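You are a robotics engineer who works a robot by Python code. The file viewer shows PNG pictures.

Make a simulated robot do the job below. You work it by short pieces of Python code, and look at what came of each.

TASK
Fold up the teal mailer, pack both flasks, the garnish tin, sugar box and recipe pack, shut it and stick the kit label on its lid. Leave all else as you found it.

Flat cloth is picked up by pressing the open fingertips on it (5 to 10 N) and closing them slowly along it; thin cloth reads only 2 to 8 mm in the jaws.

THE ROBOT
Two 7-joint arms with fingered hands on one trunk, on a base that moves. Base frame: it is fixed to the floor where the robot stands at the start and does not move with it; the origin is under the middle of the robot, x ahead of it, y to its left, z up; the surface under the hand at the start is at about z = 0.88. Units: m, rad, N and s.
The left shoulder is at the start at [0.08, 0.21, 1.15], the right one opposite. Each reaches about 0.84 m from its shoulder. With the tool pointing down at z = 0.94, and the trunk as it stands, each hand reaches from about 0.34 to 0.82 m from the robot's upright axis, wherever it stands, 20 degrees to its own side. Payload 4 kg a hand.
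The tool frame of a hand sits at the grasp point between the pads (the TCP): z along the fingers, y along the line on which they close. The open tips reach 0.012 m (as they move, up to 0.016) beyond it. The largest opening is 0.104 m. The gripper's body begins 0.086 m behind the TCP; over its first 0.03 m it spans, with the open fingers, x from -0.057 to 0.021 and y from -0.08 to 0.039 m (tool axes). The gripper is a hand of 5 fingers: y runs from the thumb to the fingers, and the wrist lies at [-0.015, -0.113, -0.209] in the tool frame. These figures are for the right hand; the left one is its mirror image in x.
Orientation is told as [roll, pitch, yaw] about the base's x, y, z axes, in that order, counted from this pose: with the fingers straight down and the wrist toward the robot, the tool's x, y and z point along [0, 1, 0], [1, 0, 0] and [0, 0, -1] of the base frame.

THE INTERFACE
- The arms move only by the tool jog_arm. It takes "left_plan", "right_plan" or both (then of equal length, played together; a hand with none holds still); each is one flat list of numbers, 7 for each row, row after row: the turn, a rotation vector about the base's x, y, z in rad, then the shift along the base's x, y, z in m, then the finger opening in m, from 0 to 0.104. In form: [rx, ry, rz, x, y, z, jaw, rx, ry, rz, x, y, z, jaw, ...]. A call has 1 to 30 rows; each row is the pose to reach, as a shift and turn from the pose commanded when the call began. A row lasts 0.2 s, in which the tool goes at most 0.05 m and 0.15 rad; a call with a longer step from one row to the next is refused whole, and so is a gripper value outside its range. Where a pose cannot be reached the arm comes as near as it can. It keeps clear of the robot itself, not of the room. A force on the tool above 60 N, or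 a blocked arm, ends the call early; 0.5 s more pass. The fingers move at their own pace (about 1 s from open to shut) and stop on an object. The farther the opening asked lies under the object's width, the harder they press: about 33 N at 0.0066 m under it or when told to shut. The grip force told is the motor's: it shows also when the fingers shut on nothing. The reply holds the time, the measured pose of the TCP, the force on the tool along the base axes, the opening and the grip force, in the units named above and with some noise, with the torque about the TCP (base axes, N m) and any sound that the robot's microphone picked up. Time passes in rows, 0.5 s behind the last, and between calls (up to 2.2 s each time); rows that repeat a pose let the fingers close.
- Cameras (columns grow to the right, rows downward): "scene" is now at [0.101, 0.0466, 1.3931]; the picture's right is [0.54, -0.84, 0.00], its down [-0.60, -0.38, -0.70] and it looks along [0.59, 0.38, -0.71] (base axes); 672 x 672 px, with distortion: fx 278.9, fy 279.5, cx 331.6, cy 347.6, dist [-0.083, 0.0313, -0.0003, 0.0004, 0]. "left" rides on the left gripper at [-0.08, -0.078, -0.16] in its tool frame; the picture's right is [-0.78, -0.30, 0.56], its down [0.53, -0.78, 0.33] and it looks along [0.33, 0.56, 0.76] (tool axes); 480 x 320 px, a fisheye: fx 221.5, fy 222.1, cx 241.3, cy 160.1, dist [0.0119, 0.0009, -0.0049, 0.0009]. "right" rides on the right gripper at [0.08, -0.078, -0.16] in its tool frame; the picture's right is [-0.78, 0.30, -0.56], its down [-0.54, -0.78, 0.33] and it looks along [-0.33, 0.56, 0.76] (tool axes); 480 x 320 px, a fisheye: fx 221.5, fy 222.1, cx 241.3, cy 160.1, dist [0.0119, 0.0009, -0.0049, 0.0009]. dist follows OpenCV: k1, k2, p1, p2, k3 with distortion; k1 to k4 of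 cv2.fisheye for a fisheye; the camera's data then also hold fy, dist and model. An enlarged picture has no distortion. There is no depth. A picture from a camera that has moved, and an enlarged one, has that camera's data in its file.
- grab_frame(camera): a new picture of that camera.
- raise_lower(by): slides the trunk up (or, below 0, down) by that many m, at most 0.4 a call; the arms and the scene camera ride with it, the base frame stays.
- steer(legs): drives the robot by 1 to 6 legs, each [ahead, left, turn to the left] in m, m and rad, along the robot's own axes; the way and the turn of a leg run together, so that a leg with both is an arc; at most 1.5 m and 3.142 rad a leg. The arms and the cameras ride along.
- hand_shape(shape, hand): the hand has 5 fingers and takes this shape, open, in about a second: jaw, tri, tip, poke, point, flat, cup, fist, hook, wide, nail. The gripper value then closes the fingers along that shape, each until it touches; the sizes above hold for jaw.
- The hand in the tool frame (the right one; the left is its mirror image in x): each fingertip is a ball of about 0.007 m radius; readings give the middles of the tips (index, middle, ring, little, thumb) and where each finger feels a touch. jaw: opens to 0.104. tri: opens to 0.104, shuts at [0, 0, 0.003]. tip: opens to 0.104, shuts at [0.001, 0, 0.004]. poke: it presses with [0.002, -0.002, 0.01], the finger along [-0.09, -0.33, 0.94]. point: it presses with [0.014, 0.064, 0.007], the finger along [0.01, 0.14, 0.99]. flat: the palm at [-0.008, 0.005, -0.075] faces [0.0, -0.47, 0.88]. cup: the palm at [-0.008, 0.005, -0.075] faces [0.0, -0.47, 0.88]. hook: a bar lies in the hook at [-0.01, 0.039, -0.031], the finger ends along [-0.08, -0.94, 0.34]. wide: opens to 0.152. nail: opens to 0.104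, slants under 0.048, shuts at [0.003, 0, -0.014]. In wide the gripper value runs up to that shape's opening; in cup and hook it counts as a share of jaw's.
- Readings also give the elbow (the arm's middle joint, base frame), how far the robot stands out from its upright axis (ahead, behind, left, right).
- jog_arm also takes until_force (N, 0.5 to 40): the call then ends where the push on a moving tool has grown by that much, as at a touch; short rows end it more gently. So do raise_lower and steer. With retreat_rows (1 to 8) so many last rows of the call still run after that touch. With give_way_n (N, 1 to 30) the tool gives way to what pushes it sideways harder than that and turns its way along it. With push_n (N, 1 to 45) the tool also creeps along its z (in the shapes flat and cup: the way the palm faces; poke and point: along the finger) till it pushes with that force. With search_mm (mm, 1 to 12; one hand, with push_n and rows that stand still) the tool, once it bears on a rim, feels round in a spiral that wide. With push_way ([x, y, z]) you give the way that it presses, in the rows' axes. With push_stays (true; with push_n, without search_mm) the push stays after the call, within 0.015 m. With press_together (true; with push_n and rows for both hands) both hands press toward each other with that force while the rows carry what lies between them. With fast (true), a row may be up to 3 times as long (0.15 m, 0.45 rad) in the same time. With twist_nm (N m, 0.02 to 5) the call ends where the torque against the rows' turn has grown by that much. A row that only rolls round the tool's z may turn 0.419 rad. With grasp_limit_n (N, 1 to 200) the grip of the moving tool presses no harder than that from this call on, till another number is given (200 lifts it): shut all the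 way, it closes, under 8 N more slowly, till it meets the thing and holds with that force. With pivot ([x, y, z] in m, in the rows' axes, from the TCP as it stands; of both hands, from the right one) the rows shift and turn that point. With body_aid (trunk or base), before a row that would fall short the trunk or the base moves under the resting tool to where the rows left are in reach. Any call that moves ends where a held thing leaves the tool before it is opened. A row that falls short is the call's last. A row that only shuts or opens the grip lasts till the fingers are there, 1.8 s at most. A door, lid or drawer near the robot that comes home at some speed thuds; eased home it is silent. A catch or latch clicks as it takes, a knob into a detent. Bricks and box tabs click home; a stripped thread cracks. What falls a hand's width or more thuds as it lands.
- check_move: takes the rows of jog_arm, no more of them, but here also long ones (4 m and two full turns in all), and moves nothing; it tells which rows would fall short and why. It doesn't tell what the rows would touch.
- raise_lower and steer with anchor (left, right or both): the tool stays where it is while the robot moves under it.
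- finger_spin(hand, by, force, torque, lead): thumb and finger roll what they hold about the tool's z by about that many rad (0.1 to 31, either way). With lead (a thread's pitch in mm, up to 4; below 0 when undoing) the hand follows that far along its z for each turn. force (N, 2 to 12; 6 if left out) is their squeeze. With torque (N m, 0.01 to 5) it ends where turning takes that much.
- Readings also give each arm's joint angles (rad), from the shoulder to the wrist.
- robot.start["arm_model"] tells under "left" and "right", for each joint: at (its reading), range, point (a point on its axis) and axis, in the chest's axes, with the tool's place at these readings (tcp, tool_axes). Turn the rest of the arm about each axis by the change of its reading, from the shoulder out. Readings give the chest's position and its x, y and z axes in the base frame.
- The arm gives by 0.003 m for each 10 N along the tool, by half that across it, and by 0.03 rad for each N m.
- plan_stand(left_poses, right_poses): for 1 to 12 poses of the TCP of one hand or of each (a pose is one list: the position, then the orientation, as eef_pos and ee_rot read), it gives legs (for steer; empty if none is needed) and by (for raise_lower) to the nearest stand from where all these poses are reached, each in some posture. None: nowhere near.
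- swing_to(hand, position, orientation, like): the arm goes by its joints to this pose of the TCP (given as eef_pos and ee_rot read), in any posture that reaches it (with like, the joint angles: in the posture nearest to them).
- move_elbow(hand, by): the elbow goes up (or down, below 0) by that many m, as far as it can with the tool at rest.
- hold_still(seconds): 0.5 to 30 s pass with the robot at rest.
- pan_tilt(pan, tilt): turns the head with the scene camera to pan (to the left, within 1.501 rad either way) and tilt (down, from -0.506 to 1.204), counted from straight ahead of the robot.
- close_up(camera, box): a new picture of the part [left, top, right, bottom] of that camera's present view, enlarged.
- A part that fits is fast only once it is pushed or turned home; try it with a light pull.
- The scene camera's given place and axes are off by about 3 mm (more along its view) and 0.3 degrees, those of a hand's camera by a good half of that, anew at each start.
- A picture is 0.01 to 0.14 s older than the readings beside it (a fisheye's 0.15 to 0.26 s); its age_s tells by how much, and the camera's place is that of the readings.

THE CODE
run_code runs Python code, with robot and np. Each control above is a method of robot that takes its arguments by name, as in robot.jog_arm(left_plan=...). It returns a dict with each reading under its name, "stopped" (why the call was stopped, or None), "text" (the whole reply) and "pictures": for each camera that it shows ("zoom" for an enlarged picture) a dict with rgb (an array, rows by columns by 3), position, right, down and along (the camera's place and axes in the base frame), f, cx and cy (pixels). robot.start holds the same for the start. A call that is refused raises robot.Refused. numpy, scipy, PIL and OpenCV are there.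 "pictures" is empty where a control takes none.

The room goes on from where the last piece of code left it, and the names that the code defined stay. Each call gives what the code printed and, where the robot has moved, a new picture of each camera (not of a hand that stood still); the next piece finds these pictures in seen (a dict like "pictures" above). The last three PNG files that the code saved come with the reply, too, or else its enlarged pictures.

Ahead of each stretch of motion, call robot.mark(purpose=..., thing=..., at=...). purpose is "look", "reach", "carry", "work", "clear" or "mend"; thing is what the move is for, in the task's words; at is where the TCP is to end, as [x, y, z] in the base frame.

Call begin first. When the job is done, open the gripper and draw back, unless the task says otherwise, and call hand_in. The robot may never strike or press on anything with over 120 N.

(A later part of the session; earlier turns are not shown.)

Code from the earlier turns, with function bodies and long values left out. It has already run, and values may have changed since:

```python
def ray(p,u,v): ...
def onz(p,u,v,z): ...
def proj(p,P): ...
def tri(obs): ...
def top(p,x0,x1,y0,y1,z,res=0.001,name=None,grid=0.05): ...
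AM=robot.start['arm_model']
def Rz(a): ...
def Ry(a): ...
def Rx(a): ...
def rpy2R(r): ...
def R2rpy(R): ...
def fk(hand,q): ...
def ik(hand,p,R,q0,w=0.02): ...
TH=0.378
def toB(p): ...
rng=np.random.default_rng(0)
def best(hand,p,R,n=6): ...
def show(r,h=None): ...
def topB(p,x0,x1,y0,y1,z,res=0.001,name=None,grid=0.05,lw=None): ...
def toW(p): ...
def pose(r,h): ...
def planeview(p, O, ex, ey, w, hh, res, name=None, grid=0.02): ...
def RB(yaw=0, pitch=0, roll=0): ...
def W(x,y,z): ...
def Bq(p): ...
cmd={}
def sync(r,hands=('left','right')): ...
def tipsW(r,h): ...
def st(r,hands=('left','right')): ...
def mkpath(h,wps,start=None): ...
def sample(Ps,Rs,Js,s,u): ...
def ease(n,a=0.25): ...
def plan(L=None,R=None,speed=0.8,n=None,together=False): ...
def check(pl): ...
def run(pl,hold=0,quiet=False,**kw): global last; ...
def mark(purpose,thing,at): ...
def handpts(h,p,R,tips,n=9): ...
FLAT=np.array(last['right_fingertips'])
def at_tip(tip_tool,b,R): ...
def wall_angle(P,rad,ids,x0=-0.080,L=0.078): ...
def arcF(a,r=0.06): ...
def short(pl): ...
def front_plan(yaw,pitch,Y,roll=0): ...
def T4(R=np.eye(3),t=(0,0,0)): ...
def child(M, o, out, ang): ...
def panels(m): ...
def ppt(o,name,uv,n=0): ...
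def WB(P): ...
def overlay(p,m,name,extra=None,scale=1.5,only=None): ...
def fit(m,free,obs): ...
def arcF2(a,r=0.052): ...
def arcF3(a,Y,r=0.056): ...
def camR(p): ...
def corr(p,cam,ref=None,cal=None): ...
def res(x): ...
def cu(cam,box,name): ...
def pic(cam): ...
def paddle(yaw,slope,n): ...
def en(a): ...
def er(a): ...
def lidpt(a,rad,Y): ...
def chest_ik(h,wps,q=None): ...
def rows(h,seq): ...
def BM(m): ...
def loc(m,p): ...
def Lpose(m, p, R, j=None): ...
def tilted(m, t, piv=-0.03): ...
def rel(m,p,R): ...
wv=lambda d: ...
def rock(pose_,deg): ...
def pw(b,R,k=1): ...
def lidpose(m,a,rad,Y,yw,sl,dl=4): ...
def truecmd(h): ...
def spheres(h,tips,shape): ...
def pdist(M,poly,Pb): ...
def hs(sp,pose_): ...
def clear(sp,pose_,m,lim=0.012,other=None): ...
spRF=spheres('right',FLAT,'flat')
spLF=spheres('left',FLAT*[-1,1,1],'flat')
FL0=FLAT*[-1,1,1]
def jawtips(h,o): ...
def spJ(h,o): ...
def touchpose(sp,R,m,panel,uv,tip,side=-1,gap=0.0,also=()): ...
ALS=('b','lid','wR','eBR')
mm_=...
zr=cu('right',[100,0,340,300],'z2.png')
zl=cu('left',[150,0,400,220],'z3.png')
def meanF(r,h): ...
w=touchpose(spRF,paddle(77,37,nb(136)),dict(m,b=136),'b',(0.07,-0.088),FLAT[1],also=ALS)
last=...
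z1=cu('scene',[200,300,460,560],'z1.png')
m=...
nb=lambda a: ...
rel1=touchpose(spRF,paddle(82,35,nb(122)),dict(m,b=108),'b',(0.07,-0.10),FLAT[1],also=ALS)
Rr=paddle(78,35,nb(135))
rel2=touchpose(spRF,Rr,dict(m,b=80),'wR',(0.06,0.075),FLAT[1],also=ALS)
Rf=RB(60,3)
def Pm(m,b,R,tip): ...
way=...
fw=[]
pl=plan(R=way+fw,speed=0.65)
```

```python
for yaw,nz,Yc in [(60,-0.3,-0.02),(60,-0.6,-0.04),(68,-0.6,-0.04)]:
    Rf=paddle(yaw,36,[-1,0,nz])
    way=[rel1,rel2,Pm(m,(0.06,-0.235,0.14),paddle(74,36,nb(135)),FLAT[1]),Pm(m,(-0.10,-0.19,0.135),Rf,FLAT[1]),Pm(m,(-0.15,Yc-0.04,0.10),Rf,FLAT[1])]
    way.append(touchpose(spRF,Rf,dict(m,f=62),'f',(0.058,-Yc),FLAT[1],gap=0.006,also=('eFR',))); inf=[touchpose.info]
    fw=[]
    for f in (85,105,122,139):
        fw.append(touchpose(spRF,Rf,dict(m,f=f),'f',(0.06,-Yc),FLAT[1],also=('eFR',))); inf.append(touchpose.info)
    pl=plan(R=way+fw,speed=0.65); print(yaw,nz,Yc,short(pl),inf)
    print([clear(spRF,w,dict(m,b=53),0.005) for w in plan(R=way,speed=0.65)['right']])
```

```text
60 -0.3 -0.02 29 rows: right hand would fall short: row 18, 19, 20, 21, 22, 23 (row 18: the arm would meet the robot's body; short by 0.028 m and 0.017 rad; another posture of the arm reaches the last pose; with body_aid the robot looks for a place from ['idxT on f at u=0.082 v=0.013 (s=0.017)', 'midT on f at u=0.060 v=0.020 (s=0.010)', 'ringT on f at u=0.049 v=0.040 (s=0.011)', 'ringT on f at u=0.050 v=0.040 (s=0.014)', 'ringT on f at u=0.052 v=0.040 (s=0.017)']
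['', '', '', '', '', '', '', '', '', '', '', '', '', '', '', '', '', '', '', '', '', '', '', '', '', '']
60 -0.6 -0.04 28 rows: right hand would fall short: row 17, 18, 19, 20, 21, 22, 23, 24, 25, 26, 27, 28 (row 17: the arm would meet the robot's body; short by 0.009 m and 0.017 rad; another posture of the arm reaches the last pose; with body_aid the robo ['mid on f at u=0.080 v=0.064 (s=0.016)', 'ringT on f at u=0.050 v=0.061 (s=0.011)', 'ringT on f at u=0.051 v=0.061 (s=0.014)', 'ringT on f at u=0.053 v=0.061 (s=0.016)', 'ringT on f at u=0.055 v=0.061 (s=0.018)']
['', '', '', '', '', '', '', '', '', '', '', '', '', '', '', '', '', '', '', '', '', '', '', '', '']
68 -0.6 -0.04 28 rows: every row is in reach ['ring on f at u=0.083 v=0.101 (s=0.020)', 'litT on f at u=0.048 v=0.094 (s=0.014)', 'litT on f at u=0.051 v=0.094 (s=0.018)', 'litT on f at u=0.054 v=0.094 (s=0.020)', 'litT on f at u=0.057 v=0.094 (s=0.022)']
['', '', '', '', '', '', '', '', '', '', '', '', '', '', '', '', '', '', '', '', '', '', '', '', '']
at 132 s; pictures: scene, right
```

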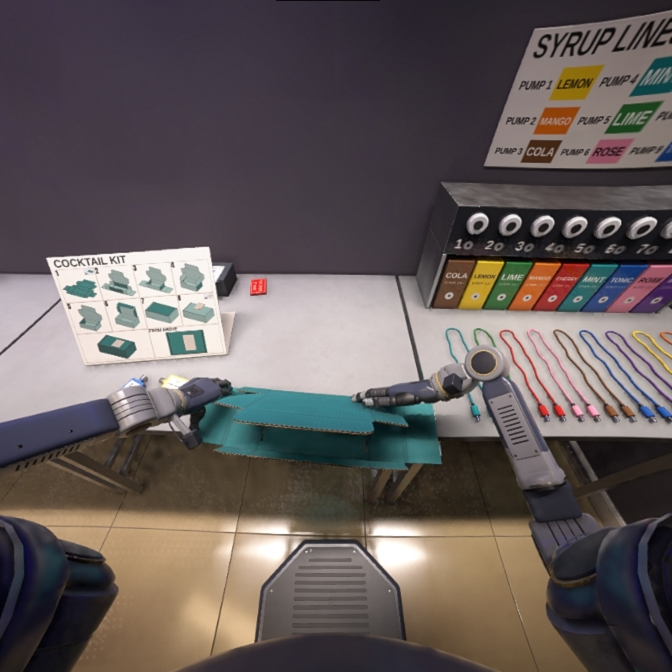

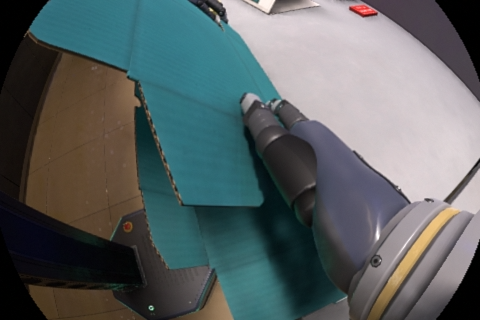

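```python
done=False
for yaw,nz,Yc in [(72,-0.5,0.01),(70,-0.5,-0.015),(68,-0.6,-0.04)]:
    Rf=paddle(yaw,36,[-1,0,nz])
    way=[rel1,rel2,Pm(m,(0.06,-0.235,0.14),paddle(74,36,nb(135)),FLAT[1]),Pm(m,(-0.10,-0.19,0.135),Rf,FLAT[1]),Pm(m,(-0.15,Yc-0.04,0.10),Rf,FLAT[1])]
    way.append(touchpose(spRF,Rf,dict(m,f=62),'f',(0.064,-Yc),FLAT[1],gap=0.006,also=('eFR',))); inf=[touchpose.info]
    fw=[]
    for f in (85,105,122,140):
        fw.append(touchpose(spRF,Rf,dict(m,f=f),'f',(0.068,-Yc),FLAT[1],also=('eFR',))); inf.append(touchpose.info)
    s=short(plan(R=way+fw,speed=0.65)); print(yaw,nz,Yc,s,inf)
    if 'every row' in s: done=True; break
assert done
mark('reach','teal mailer',way[-1][0])
r=run(plan(R=way,speed=0.7))
mark('work','teal mailer',fw[-1][0])
r=run(plan(R=fw,speed=0.35),hold=3); print(meanF(r,'right'))
z1=cu('scene',[200,270,460,530],'z1.png'); overlay(z1,dict(m,b=53,f=136),'o1.png')
```

```text
72 -0.5 0.01 30 rows: every row is in reach ['lit on f at u=0.080 v=0.074 (s=0.021)', 'litT on f at u=0.055 v=0.044 (s=0.014)', 'litT on f at u=0.057 v=0.044 (s=0.018)', 'litT on f at u=0.060 v=0.044 (s=0.021)', 'litT on f at u=0.064 v=0.044 (s=0.023)']
right B [-0.3011  0.0011  0.0617] roll,-pitch,yaw [44.6 10.9 38.9] F [-0.4  0.1  0.3] T [0.01 0.03 0.  ] open 0.0002 grip 0.0 q [ 1.15  1.09 -2.29  2.22  1.04 -0.58  0.81]
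  > left_still pressing with: 22
  > left_touch: [[-0.0097, 0.0591, 0.0098], -, -, -, [-0.0032, -0.0675, 0.0079]]
  > right_touch: [-, -, [-0.0336, 0.0703, -0.0619], -, -]
  > right joints allow a turn about the tool's z of: [2.094, -0.175]
right B [-0.2153 -0.008   0.078 ] roll,-pitch,yaw [44.6 10.7 39. ] F [-3.1  0.   1.8] T [ 0.01 -0.1   0.06] open 0.0002 grip 0.1 q [ 1.    1.21 -2.02  2.02  1.54 -0.62  0.52]
  > left_mean force: [1.45, 1.78, 22.52]
  > left_still pressing with: 22
  > left_touch: [[-0.0085, 0.0579, 0.0099], -, -, -, [-0.0057, -0.0656, 0.0071]]
  > right_mean force: [-2.27, -1.15, 1.68]
  > right_touch: [-, -, [-0.0362, 0.104, -0.0216], [-0.0589, 0.0813, -0.035], -]
  > right joints allow a turn about the tool's z of: [3.142, -3.316]
[-2.53 -0.23  1.68]
at 144 s; pictures: scene, right, z1.png, o1.png
```

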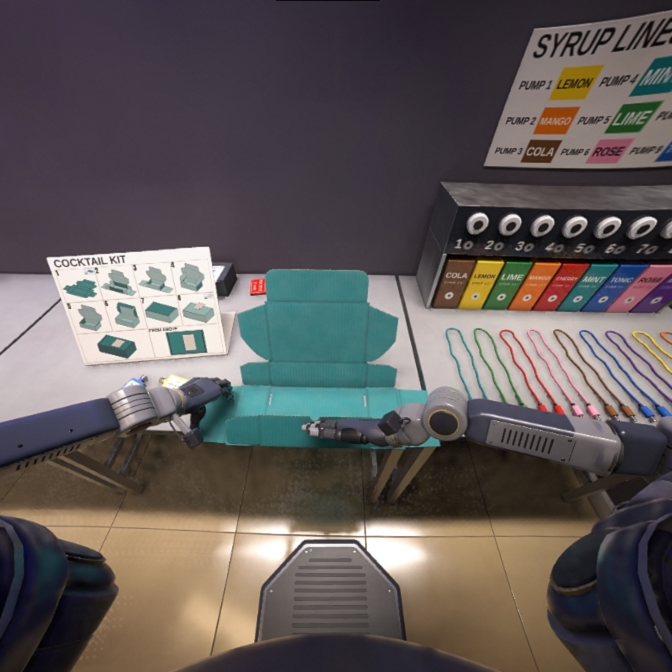

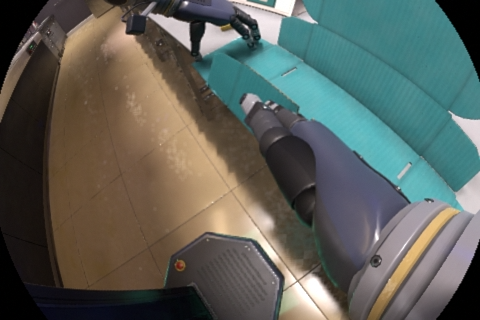

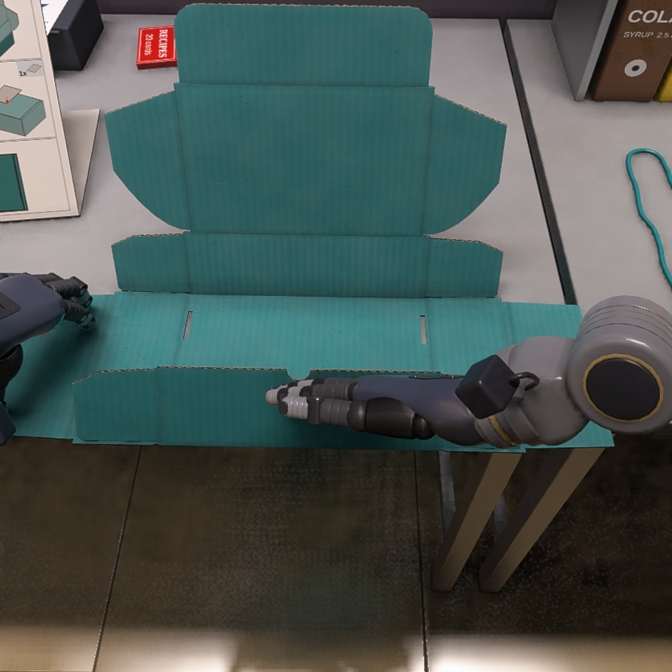

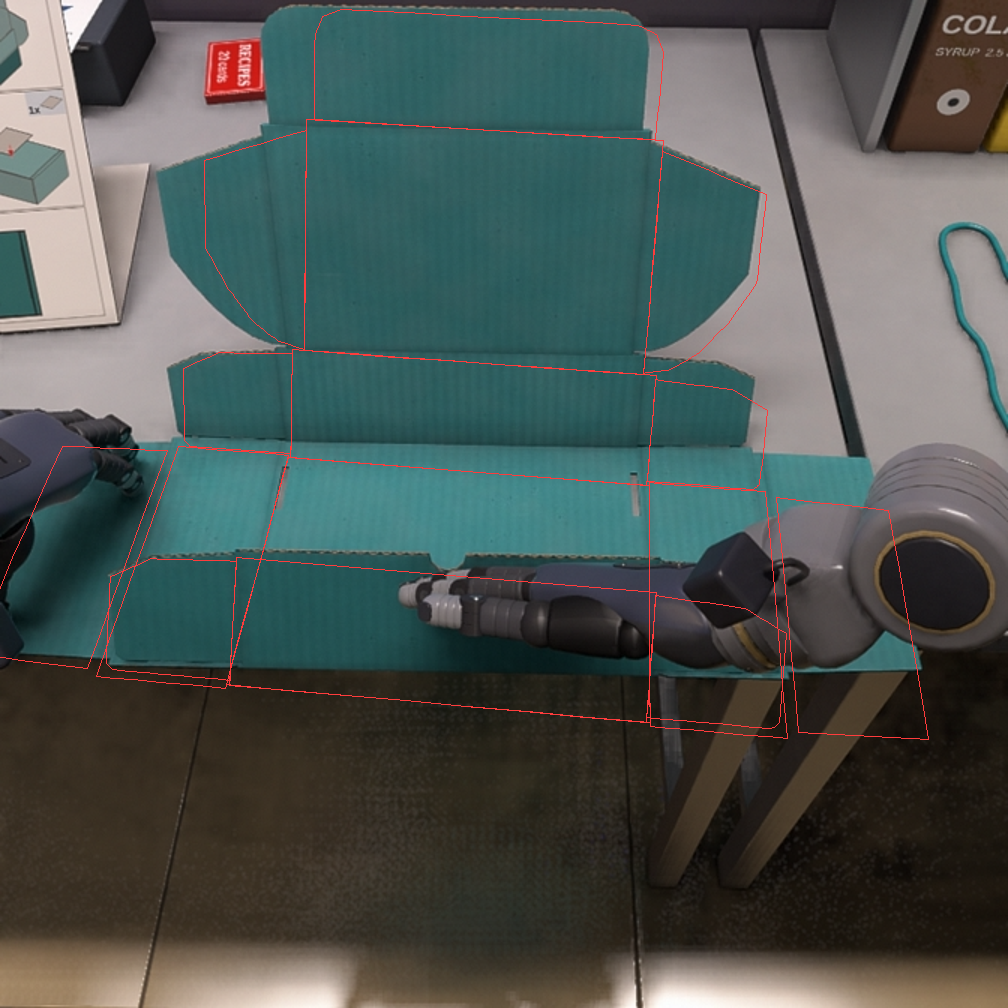

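```python
m=fit(dict(m,b=60,f=120,lid=0),['x','y','yaw'],[(z1,'iR',2,(612,446)),(z1,'iR',1,(580,306)),(z1,'sL',2,(115,293)),(z1,'base',(0.06,0.1225),(190,311)),(z1,'base',(0.06,-0.122),(422,315)),(z1,'base',(0.028,-0.122),(424,344))])
m=fit(m,['b','lid','f','wL','wR'],[(z1,'lid',0,(191,232)),(z1,'lid',3,(424,235)),(z1,'lid',1,(174,84)),(z1,'lid',2,(434,87)),(z1,'wL',5,(105,115)),(z1,'wR',5,(507,125)),(z1,'eBR',3,(503,251)),(z1,'eBL',3,(111,245)),(z1,'eFL',3,(73,383)),(z1,'f',2,(158,367))])
overlay(z1,m,'o1.png')
```

```text
{'x': -0.0603, 'y': 0.0293, 'yaw': -1.6452} res [ 2.   0.8 -0.8 -0.4 -0.6 -1.3 -0.4  0.5 -0.2  0.7 -0.3 -1.3]
{'b': 68.9779, 'lid': 2.3098, 'f': 123.9123, 'wL': -0.6169, 'wR': 8.4398} res [ 0.3 -0.9 -3.3  0.   0.2  0.1 -1.7  0.9 -0.8 -0.7 -1.2  0.1 -0.3  1.4 -0.5  0.6 -0.9 -0.5 -1.5 -1. ]
at 144 s; pictures: o1.png
```

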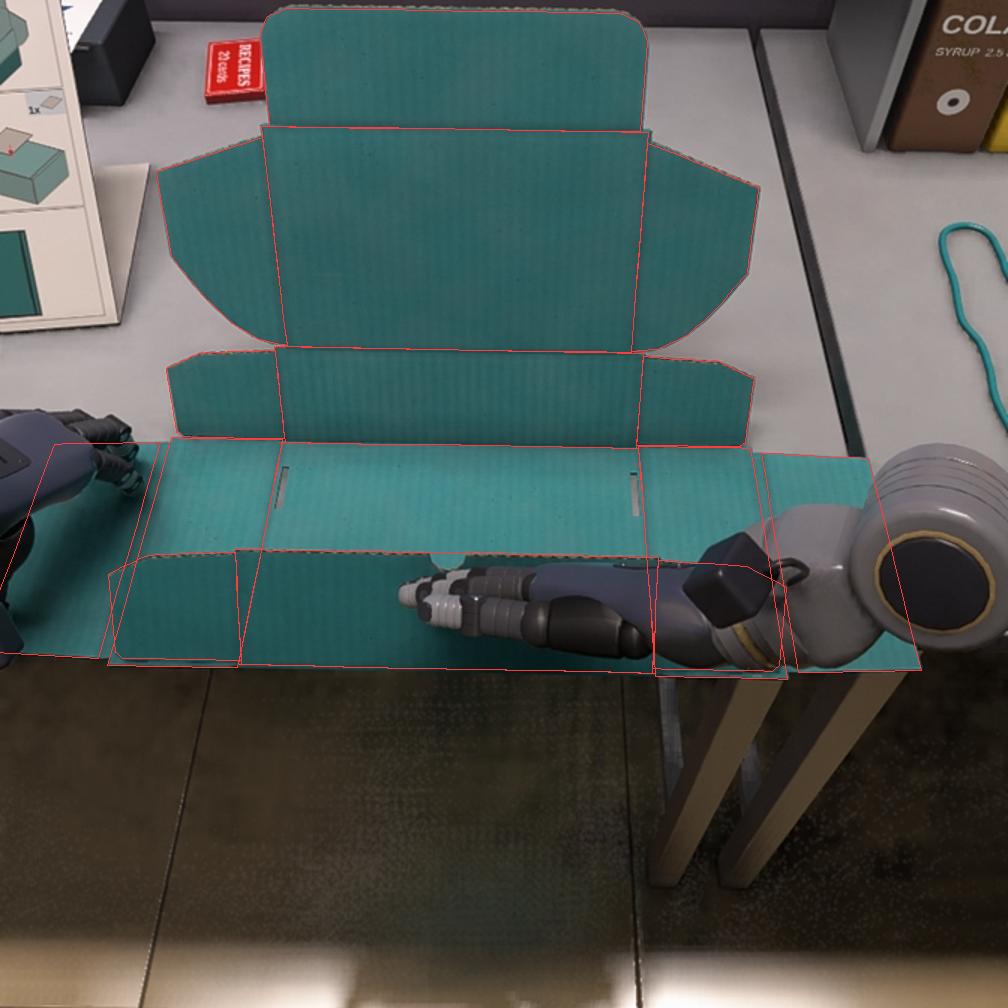

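```python
w=touchpose(spRF,Rf,dict(m,f=141),'f',(0.068,-0.012),FLAT[1],also=('eFR',)); print(touchpose.info)
r=run(plan(R=[w],n=4),hold=3); print(meanF(r,'right'))
z1=cu('scene',[200,270,460,530],'z1.png'); overlay(z1,dict(m,f=137),'o1.png')
```

```text
litT on f at u=0.061 v=0.042 (s=0.020)
right B [-0.196  -0.0081  0.0754] roll,-pitch,yaw [44.6 10.8 39.1] F [-2.9  0.2  1. ] T [ 0.03 -0.08  0.05] open 0.0002 grip 0.0 q [ 0.97  1.2  -1.97  1.94  1.61 -0.66  0.44]
  > left_mean force: [0.41, -1.3, 21.44]
  > left_still pressing with: 22
  > left_touch: [[-0.009, 0.0553, 0.0106], -, -, -, [-0.0022, -0.0654, 0.0066]]
  > right_mean force: [-2.88, -1.17, 2.25]
  > right_touch: [-, -, [-0.0363, 0.1053, -0.0226], [-0.0593, 0.081, -0.0365], -]
  > right joints allow a turn about the tool's z of: [3.142, -3.142]
[-3.11 -0.02  2.25]
at 148 s; pictures: scene, right, z1.png, o1.png
```

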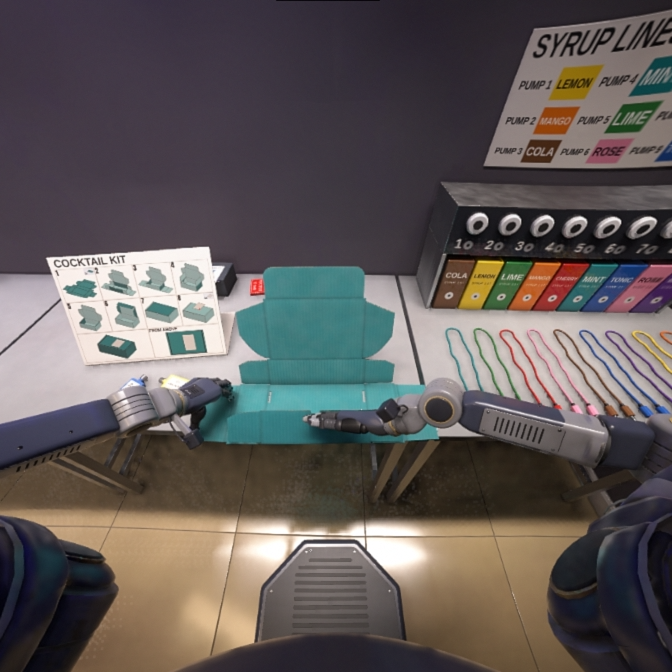

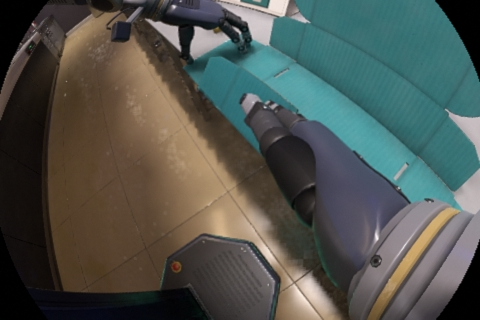

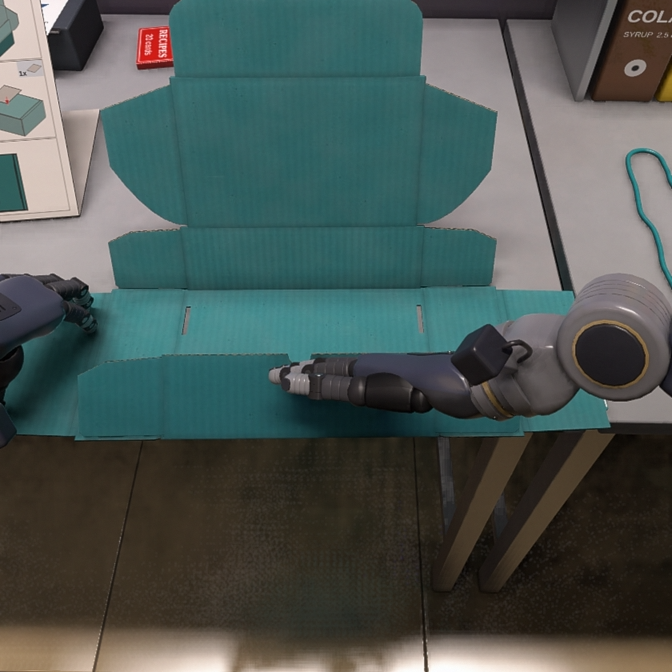

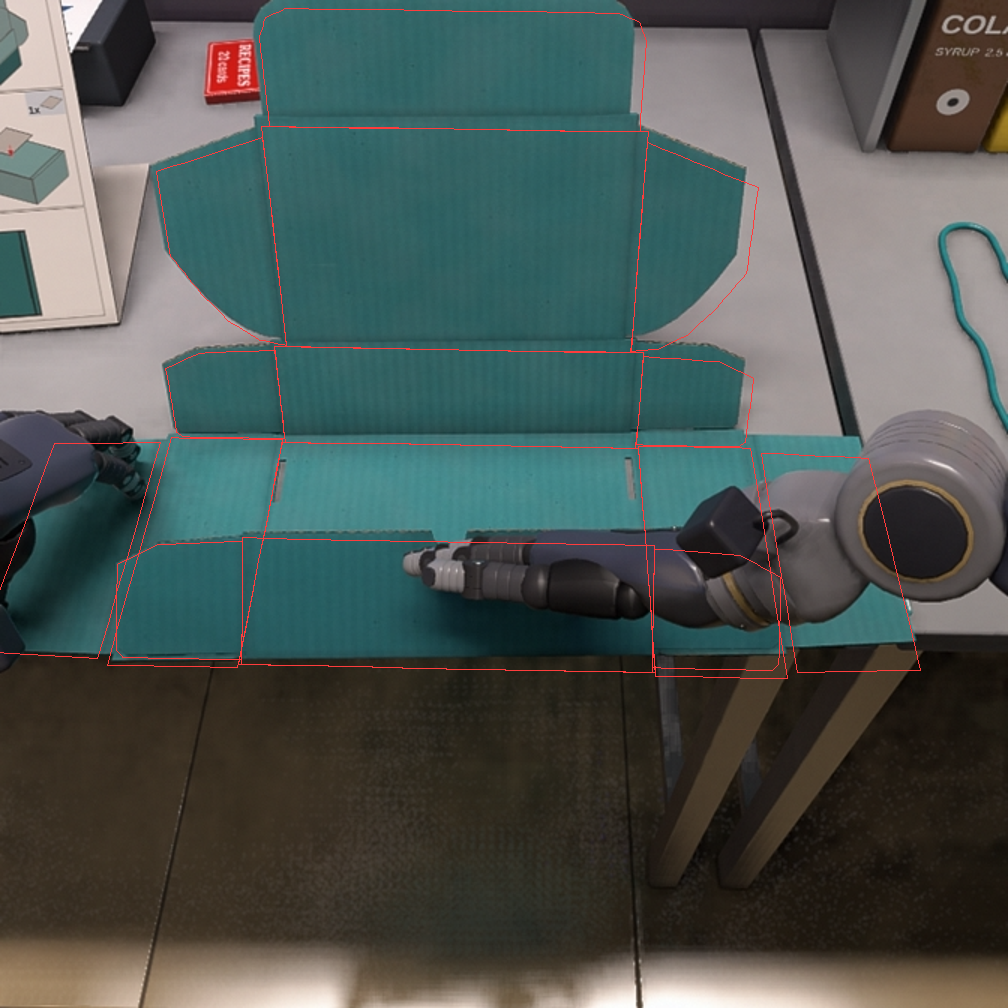

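```python
m=fit(dict(m,f=135),['x','y','yaw'],[(z1,'iR',2,(609,427)),(z1,'iR',1,(571,291)),(z1,'sL',2,(112,289)),(z1,'base',(0.06,0.1225),(188,306)),(z1,'base',(0.06,-0.122),(418,305)),(z1,'base',(0.028,-0.122),(421,334))])
m=fit(m,['b','f'],[(z1,'lid',0,(187,225)),(z1,'lid',3,(418,224)),(z1,'lid',1,(169,77)),(z1,'lid',2,(426,76)),(z1,'eFL',3,(78,374)),(z1,'f',2,(162,355))])
bk=[touchpose(spRF,Rf,dict(m,f=f),'f',(0.066,-0.0),FLAT[1],also=('eFR',)) for f in (115,92,68)]
Rw_=paddle(62,36,[-0.15,0,-1])
bk+=[Pm(m,(-0.135,-0.13,0.085),paddle(70,36,[-0.7,0,-0.7]),FLAT[1]),Pm(m,(-0.135,-0.255,0.04),Rw_,FLAT[1])]
pl=plan(R=bk,speed=0.55); s=short(pl); print(s); print([clear(spRF,w,dict(m,f=72),0.004) for w in pl['right']])
assert 'every row' in s
mark('clear','teal mailer',bk[-1][0])
r=run(pl)
z1=cu('scene',[200,270,460,530],'z1.png'); overlay(z1,dict(m,f=74),'o1.png')
```

```text
{'x': -0.0508, 'y': 0.0305, 'yaw': 0.0122} res [ 0.8  0.7  1.   0.4 -0.5 -0.  -0.6  0.6 -0.2  0.1 -0.6 -2.6]
{'b': 67.6003, 'f': 134.1787} res [ 1.   0.6 -3.   0.3  0.9  0.8 -2.3  0.8 -0.6 -0.2 -0.9 -1.1]
17 rows: every row is in reach
['', '', 'f:lit -6', '', '', '', '', '', '', '', '', '', '', '', '', '', '']
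right B [-0.2539 -0.3049  0.0203] roll,-pitch,yaw [ 7.2 -2.6 56.4] F [-0.2 -0.  -0.2] T [-0.01  0.    0.  ] open 0.0002 grip 0.2 q [ 1.86  1.53 -2.26  1.94  2.14 -0.73 -1.38]
  > left_still pressing with: 22
  > left_touch: [[-0.0085, 0.0568, 0.0099], -, -, -, [-0.0034, -0.0651, 0.007]]
  > right joints allow a turn about the tool's z of: [0.524, -2.967]
at 155 s; pictures: scene, right, z1.png, o1.png
```

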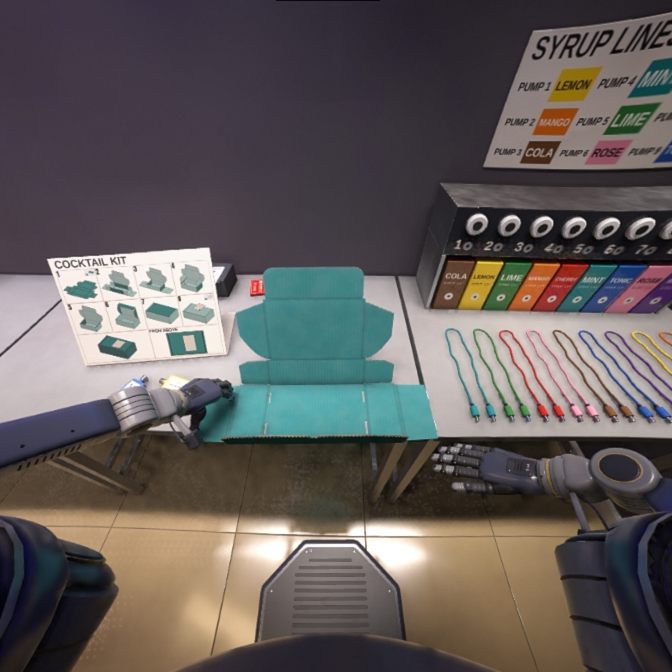

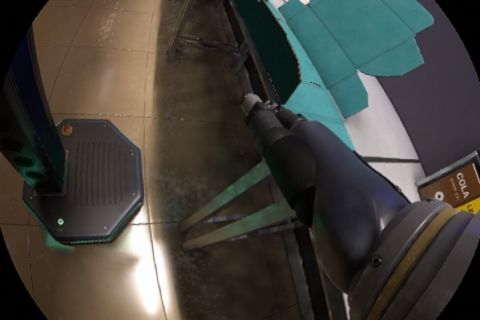

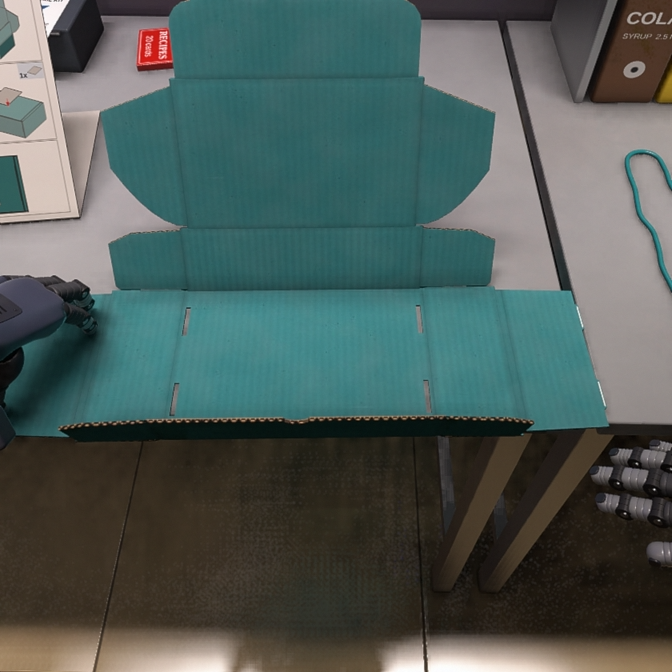

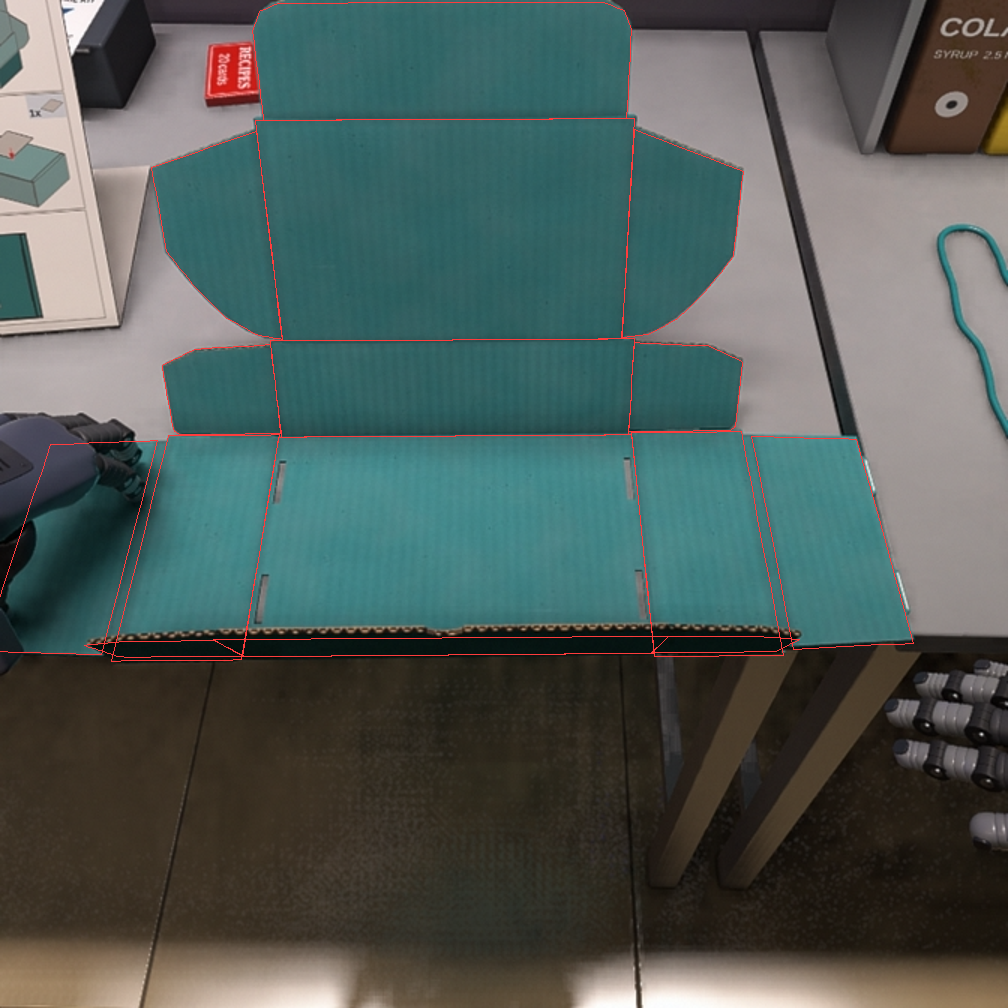

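```python
m=fit(m,['f'],[(z1,'eFL',3,(59,428)),(z1,'eFR',3,(533,423)),(z1,'f',2,(160,420))])
truecmd('left')
RLo=paddle(-70,34,[0,0,-1])
Lo=Pm(m,(0.012,-0.178,0.0115),RLo,FL0[1])
for i_ in (0,100,135,145): print(i_,clear(spLF,Lo,dict(m,iR=i_),0.02))
Lup=(cmd['left'][0]+[0,0,0.075],RB(-38,0,5))
Lw=[Pm(m,(0.015,0.06,0.10),paddle(-55,36,[0,0,-1]),FL0[1]),Pm(m,(0.012,-0.15,0.05),RLo,FL0[1]),Lo]
pl=plan(L=[(cmd['left'][0]+[0,0,0.025],cmd['left'][1]),Lup]+Lw,speed=0.7); print(short(pl)); print([clear(spLF,w,m,0.008) for w in pl['left'][4:]])
```

```text
{'f': 77.5029} res [ -1.8  -2.4  -0.6  -1.4 -17.3   0.5]
left commanded [-0.0588  0.2839  0.0022] was [-0.0576  0.2822  0.0124]
0 base:litT 19 eFR:thT 19 sR:midT 4 TABLE:midT 7
100 base:litT 19 eFR:thT 19 sR:midT 4 TABLE:midT 7
135 base:litT 19 eFR:thT 19 sR:midT 4 iR:idxT 8 TABLE:midT 7
145 base:litT 19 eFR:thT 19 sR:midT 4 iR:idxT 2 TABLE:midT 7
16 rows: every row is in reach
['', '', '', '', '', '', '', '', '', '', '', 'sR:midT 4 TABLE:midT 7']
at 157 s; pictures: scene
```

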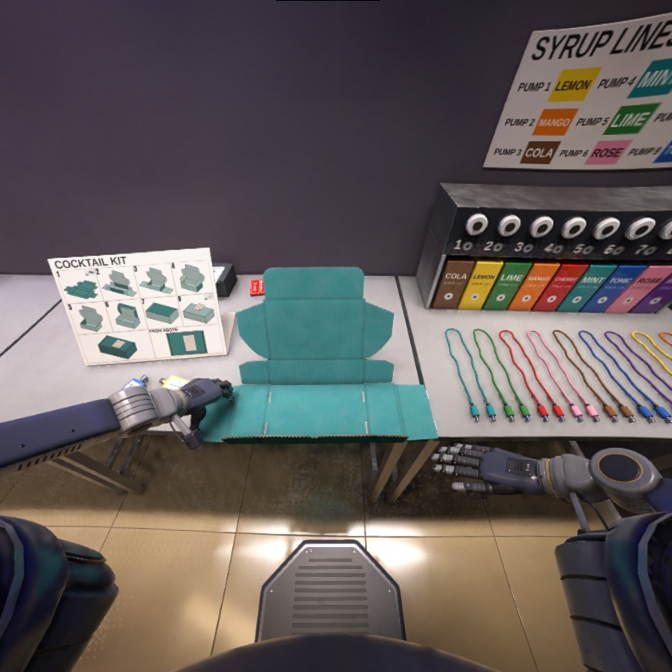

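```python
mark('reach','teal mailer',Lo[0])
r=run(plan(L=[(cmd['left'][0]+[0,0,0.02],cmd['left'][1]),Lup],speed=0.35),quiet=True)
r=robot.hand_shape(shape='flat',hand='left'); last=r
r=run(plan(L=Lw,speed=0.7))
r=run({'left':[cmd['left']+(0.104,)]*6},push_n=6,push_way=[0,0,-1])
truecmd('left')
tgt=(cmd['left'][0]+wv([-0.026,0.0,0]),Rz(np.radians(-3))@cmd['left'][1])
mark('work','teal mailer',tgt[0])
r=run(plan(L=[tgt],n=5),push_n=6,push_way=[0,0,-1],push_stays=True)
print(Bq(tipsW(r,'left')))
z1=cu('scene',[200,270,460,530],'z1.png'); overlay(z1,m,'o1.png')
```

```text
left B [-0.0837 -0.0549 -0.0101] roll,-pitch,yaw [  0.3  -4.9 -70.1] F [-0.6 -0.3 -0.2] T [-0.01 -0.03 -0.02] open 0.0001 grip 0.0 q [ 0.54  1.04 -1.84  1.61  1.01 -0.63 -0.01]
  > left joints allow a turn about the tool's z of: [2.793, -2.269]
!! short left [-0.0839 -0.0553 -0.0117] [-0.0833 -0.0548 -0.0231]
left B [-0.0833 -0.0548 -0.0231] roll,-pitch,yaw [  0.5  -5.4 -70.1] F [-0.4  1.1  2.8] T [-0.34 -0.15  0.  ] open 0.0001 grip 0.0 q [ 0.54  1.01 -1.86  1.59  1.   -0.6  -0.03]
  > left_mean force: [-0.31, 0.39, 1.43]
  > left_touch: [-, [0.0102, 0.1076, -0.0152], -, -, -]
  > right_mean force: [-0.15, 0.18, 0.0]
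  > left joints allow a turn about the tool's z of: [2.793, -2.269]
left commanded [-0.0848 -0.0551 -0.0235] was [-0.0833 -0.0548 -0.0231]
left B [-0.1097 -0.0549 -0.0255] roll,-pitch,yaw [  0.2  -5.7 -73.2] F [0.9 0.5 5.4] T [-0.4  -0.12  0.14] open 0.0001 grip 0.1 q [ 0.58  0.99 -1.9   1.64  0.98 -0.59 -0.05]
  > left_still pressing with: 6
  > left_touch: [-, [0.0113, 0.1062, -0.0174], -, -, -]
  > left joints allow a turn about the tool's z of: [2.967, -2.269]
[[-0.0949 -0.1484  0.0088]
 [-0.0684 -0.1511  0.0083]
 [-0.0505 -0.1361  0.0095]
 [-0.0373 -0.1074  0.0179]
 [-0.1335 -0.1154  0.0266]]
at 168 s; pictures: scene, left, z1.png, o1.png
```

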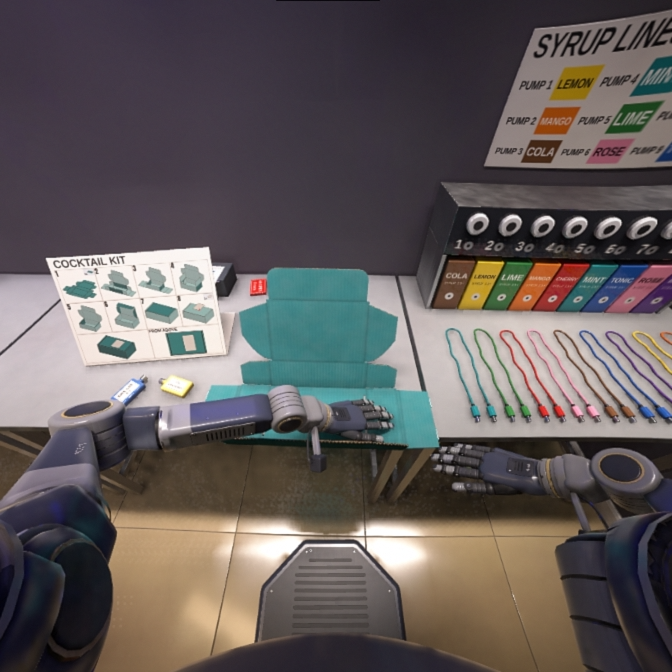

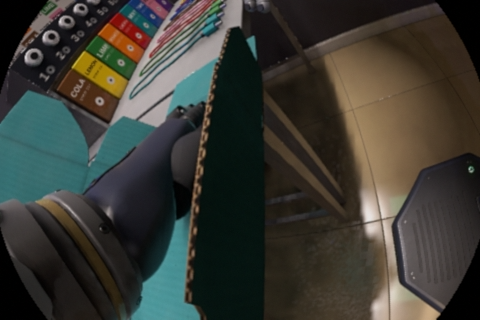

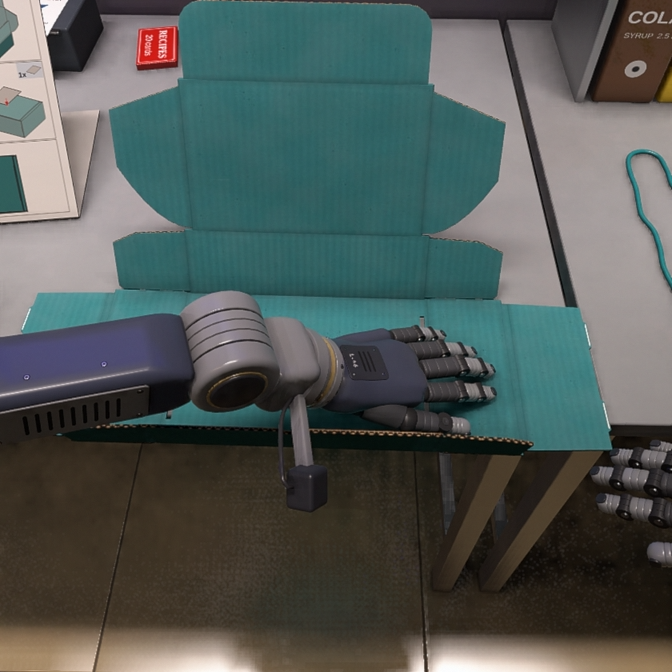

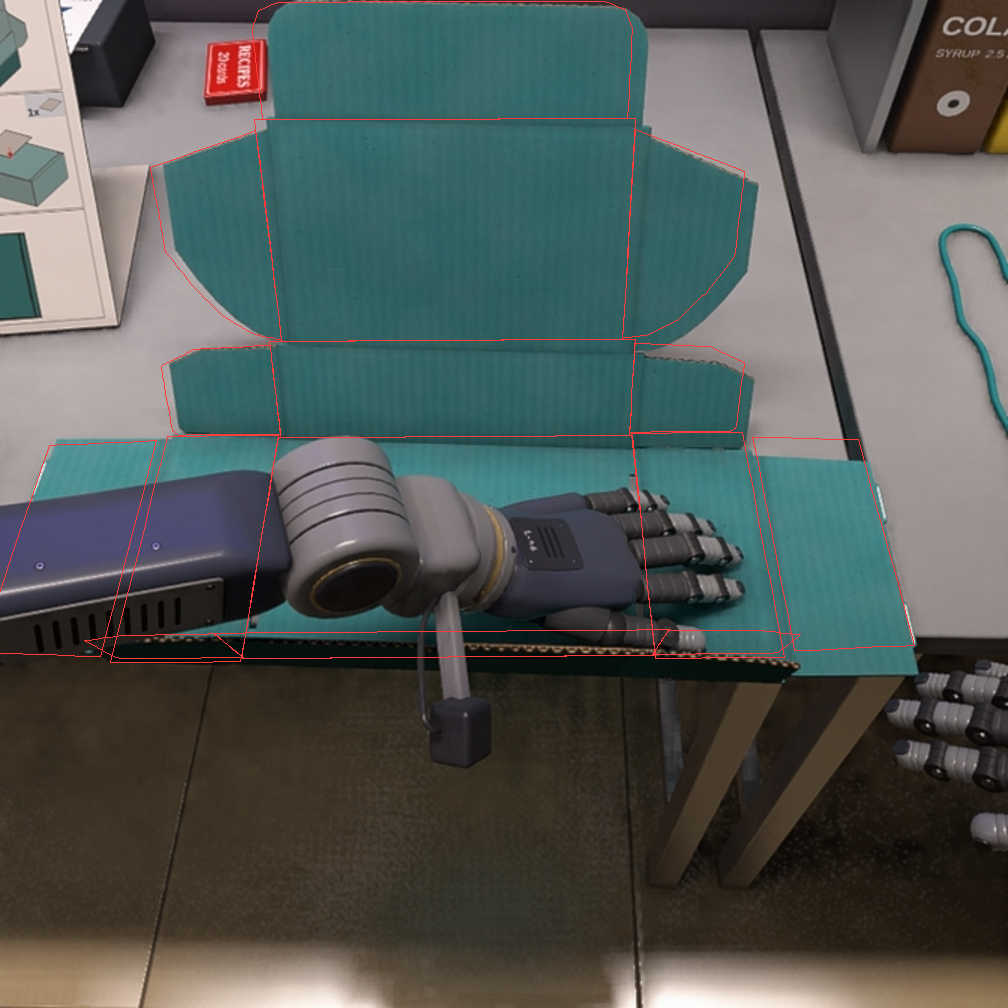

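```python
m=fit(m,['x','y','yaw'],[(z1,'iR',2,(611,449)),(z1,'iR',1,(580,308)),(z1,'sL',2,(115,291)),(z1,'iL',2,(37,293)),(z1,'sR',1,(502,301))])
o=panels(m); c=ppt(o,'iR',2); print('corner',c,'overhang',-0.1128+0.0245*c[1]-c[0])
B=np.linalg.inv(BM(m)); print('L tips local',[(B@np.r_[t,1])[:3].round(3) for t in Bq(tipsW(last,'left'))], last['left_fingertips'])
def Rm(m,R): return Rz(np.radians(m['yaw']))@R
R1=paddle(28,22,[0,0,-1])
app=[Pm(m,(-0.108,-0.272,0.0),paddle(42,28,[0,0,-1]),FLAT[1]),Pm(m,(-0.094,-0.272,-0.026),R1,FLAT[1]),Pm(m,(-0.066,-0.272,-0.026),R1,FLAT[1])]
sp=[]
for ph,X,yw,sl in [(18,-0.066,28,22),(40,-0.058,34,23),(65,-0.04,52,27),(90,-0.022,70,32),(115,-0.012,78,35),(138,-0.01,80,37)]:
    mm_=dict(m,iR=ph); w=touchpose(spRF,paddle(yw,sl,[0,0,-1]),mm_,'iR',(0.054,X),FLAT[1]); sp.append(w); print(ph,touchpose.info,'|',clear(spRF,w,mm_,0.012,other=(spLF,cmd['left'])))
print([clear(spRF,w,m,0.008) for w in plan(R=app,speed=0.5)['right']])
print(short(plan(R=app+sp)))
```

```text
{'x': -0.0582, 'y': 0.0299, 'yaw': -2.2336} res [ 1.4  0.8 -0.7  0.   0.2 -0.9  0.4  0.5 -1.5 -0.6]
corner [-0.1454 -0.2569  0.003 ] overhang 0.026350177297679245
L tips local [array([-0.03 , -0.18 ,  0.006]), array([-0.003, -0.181,  0.005]), array([ 0.014, -0.166,  0.006]), array([ 0.026, -0.136,  0.015]), array([-0.07 , -0.148,  0.024])] [[-0.0128, 0.0967, -0.0248], [0.0117, 0.1069, -0.0232], [0.0332, 0.0979, -0.0252], [0.0542, 0.0752, -0.0359], [-0.0401, 0.0559, -0.0469]]
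18 mid on iR at u=0.063 v=-0.079 (s=0.013) | iR:mid -0 TABLE:ringT 9
40 idxT on iR at u=0.048 v=-0.080 (s=0.021) | iR:idxT -0
65 idxT on iR at u=0.057 v=-0.064 (s=0.017) | iR:idxT -0
90 midT on iR at u=0.054 v=-0.022 (s=0.010) | iR:midT -0
115 midT on iR at u=0.054 v=-0.012 (s=0.010) | iR:midT -0
138 midT on iR at u=0.054 v=-0.010 (s=0.009) | iR:midT -1 HANDS:midT-mid 25
['', '', '', '', '', '', '', '', '', '', 'TABLE:ringT 8']
18 rows: right hand would fall short: row 4, 5, 6, 7, 8, 9 (row 4: joint 1, 3 at its end (1 is at the shoulder); short by 0.011 m and 0.07 rad; another posture of the arm reaches the last pose; with body_aid the robot looks for a place fro
at 168 s; pictures: scene
```

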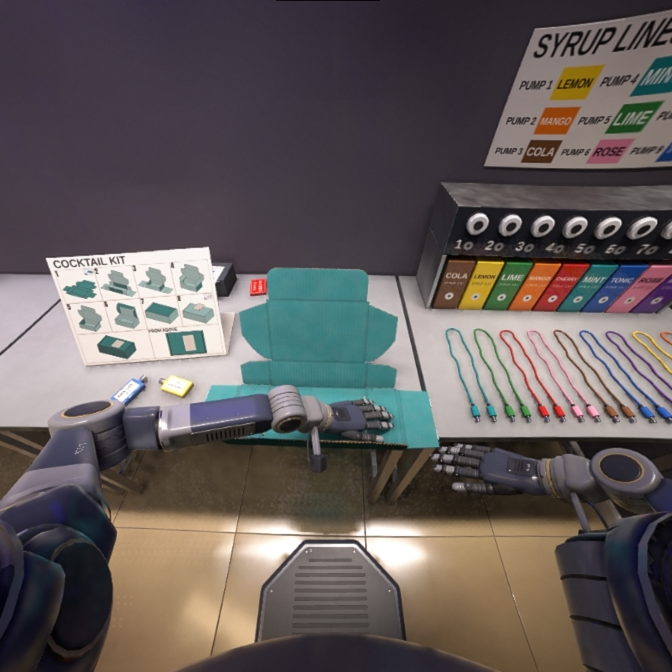

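```python
def sols(h,w,n=25,dx=0.0):
    cp=np.array(last['chest position'])+wv([dx,0,0]); cR=np.array(last['chest axes']).T; rg=np.array(AM[h]['range']); out=[]
    for i in range(n):
        q,e1,e2=ik(h,cR.T@(w[0]-cp),cR.T@w[1],rng.uniform(rg[:,0],rg[:,1])*0.8,0.002)
        if e1<0.002 and e2<0.01: out.append((Bq(fk(h,q)[2][3]@cR.T+cp),q))
    out.sort(key=lambda t:t[0][2])
    for e,q in out: print('   elbow',e.round(2),q.round(2))
print(Bq(last['right_elbow']))
sols('right',app[2],14)
for yw,sl in [(40,25),(48,28),(55,28)]:
    R1=paddle(yw,sl,[0,0,-1])
    ap_=[Pm(m,(-0.11,-0.265,-0.026),R1,FLAT[1]),Pm(m,(-0.075,-0.26,-0.03),R1,FLAT[1]),Pm(m,(-0.075,-0.26,0.01),R1,FLAT[1])]
    print(yw,sl,short(plan(R=ap_+sp[2:])))
```

```text
[-0.5304 -0.4955  0.3903]
   elbow [-0.48 -0.09  0.12] [ 1.17 -0.4   0.02  1.83 -2.2   1.58  1.39]
   elbow [-0.48 -0.09  0.12] [ 1.1  -0.41  0.06  1.83  0.96 -1.55 -1.74]
   elbow [-0.44 -0.08  0.12] [ 1.48 -0.41 -0.18  1.83  0.84 -1.67 -1.83]
   elbow [-0.58 -0.16  0.14] [ 0.25 -0.53  0.53  1.83 -1.91  1.2   1.59]
   elbow [-0.3  -0.08  0.15] [-0.77  0.61  2.54  1.83  0.39 -1.94 -2.22]
   elbow [-0.3  -0.08  0.15] [-0.77  0.61  2.54  1.83  0.39 -1.94 -2.22]
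   elbow [-0.64 -0.29  0.19] [-0.4  -0.81  0.67  1.83 -1.6   0.73  1.69]
   elbow [-0.64 -0.34  0.22] [-0.6  -0.93  0.65  1.83 -1.43  0.54  1.67]
   elbow [-0.64 -0.36  0.23] [-0.66 -0.97  0.63  1.83 -1.37  0.48  1.65]
   elbow [-0.6  -0.43  0.27] [-0.92 -1.12  0.56  1.83 -0.8   0.23  1.28]
   elbow [-0.6  -0.43  0.27] [-0.92 -1.12  0.56  1.83 -0.8   0.23  1.28]
   elbow [-0.6  -0.43  0.27] [-0.92 -1.12  0.56  1.83 -0.8   0.23  1.28]
   elbow [-0.6  -0.43  0.27] [-0.92 -1.12  0.56  1.83 -0.8   0.23  1.28]
40 25 14 rows: right hand would fall short: row 3, 4, 5, 6 (row 3: joint 1, 3 at its end (1 is at the shoulder); short by 0.007 m and 0.035 rad; another posture of the arm reaches the last pose; with body_aid the robot looks for a place from whi
48 28 12 rows: right hand would fall short: row 3 (row 3: joint 1, 3 at its end (1 is at the shoulder); short by 0.006 m and 0.035 rad; another posture of the arm reaches the last pose; with body_aid the robot looks for a place from which the ro
55 28 12 rows: every row is in reach
at 168 s; pictures: scene
```

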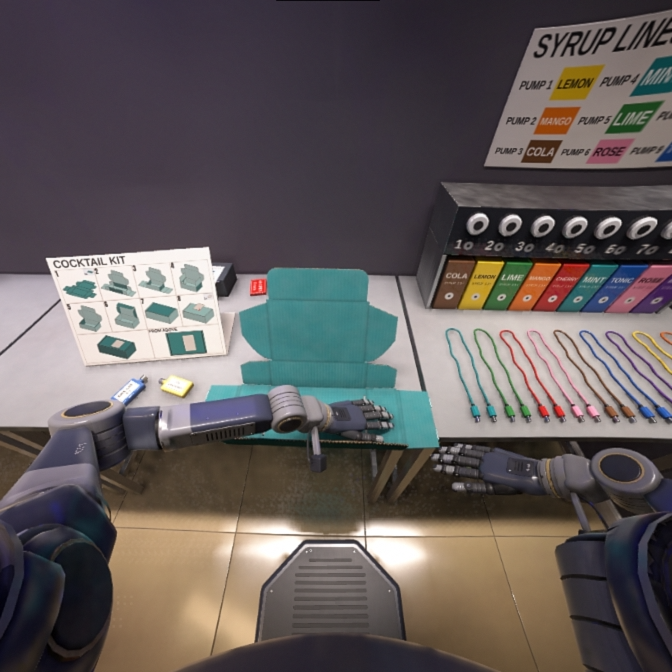

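```python
def pushed(sp,w,m,key,panel,lo=-10,hi=185,side=-1):
    Pb=hs(sp,w)
    for a in np.arange(hi,lo,-1.0):
        d,q=pdist(*panels(dict(m,**{key:a}))[panel],Pb); d=d-sp[1]; i=d.argmin()
        if d[i]<0: return '%d %s(%.3f,%.3f)'%(a,sp[2][i],q[i,0],q[i,1]),a
    return '-',0
R1=paddle(56,27,[0,0,-1])
RG=FLAT[2]
app=[Pm(m,(-0.105,-0.275,0.0),R1,RG),Pm(m,(-0.092,-0.272,-0.028),R1,RG),Pm(m,(-0.067,-0.27,-0.028),R1,RG)]
sp=[Pm(m,(-0.067,-0.27,-0.005),R1,RG),Pm(m,(-0.064,-0.268,0.016),R1,RG),Pm(m,(-0.045,-0.258,0.034),paddle(60,27,[0,0,-1]),RG)]
for ph,X,yw,sl in [(72,-0.035,68,30),(95,-0.022,75,33),(117,-0.012,80,35),(139,-0.01,80,37)]:
    sp.append(touchpose(spRF,paddle(yw,sl,[0,0,-1]),dict(m,iR=ph),'iR',(0.054,X),FLAT[1]))
pl=plan(R=app+sp,speed=0.4); print(short(pl))
for w in pl['right']:
    s_,a=pushed(spRF,w,m,'iR','iR'); print(Bq(w[0]+w[1]@FLAT[1]).round(3),s_,'|',clear(spRF,w,dict(m,iR=a+8),0.008))
```

```text
21 rows: every row is in reach
[-0.186 -0.225  0.039] - | 
[-0.186 -0.224  0.034] - | 
[-0.186 -0.224  0.026] - | 
[-0.186 -0.222  0.015] - | 
[-0.186 -0.221  0.004] - | 
[-0.18  -0.219 -0.017] - | 
[-0.167 -0.218 -0.025] - | 
[-0.147 -0.217 -0.025] -4 ring(0.078,-0.082) | TABLE:litT 4
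[-0.147 -0.217 -0.007] 9 ring(0.077,-0.082) | TABLE:litT 4
[-0.146 -0.216  0.013] 29 midT(0.035,-0.078) | iR:midT 5
[-0.138 -0.211  0.027] 51 midT(0.036,-0.071) | iR:midT 5
[-0.125 -0.207  0.038] 66 idxT(0.043,-0.082) | iR:idxT 5
[-0.115 -0.208  0.046] 71 idxT(0.051,-0.072) | iR:idxT 7
[-0.106 -0.209  0.053] 71 idxT(0.058,-0.063) | iR:idxT 8
[-0.1   -0.206  0.058] 74 idxT(0.062,-0.057) | iR:midT 8
[-0.094 -0.196  0.062] 85 midT(0.055,-0.027) | iR:midT 8
[-0.087 -0.185  0.063] 97 midT(0.054,-0.021) | iR:midT 8
[-0.08  -0.173  0.062] 108 midT(0.054,-0.014) | iR:midT 7
[-0.077 -0.162  0.061] 119 midT(0.054,-0.011) | iR:midT 7
[-0.075 -0.152  0.056] 131 midT(0.053,-0.010) | iR:midT 7
[-0.075 -0.145  0.053] 139 midT(0.054,-0.010) | iR:midT 8
at 168 s; pictures: scene
```

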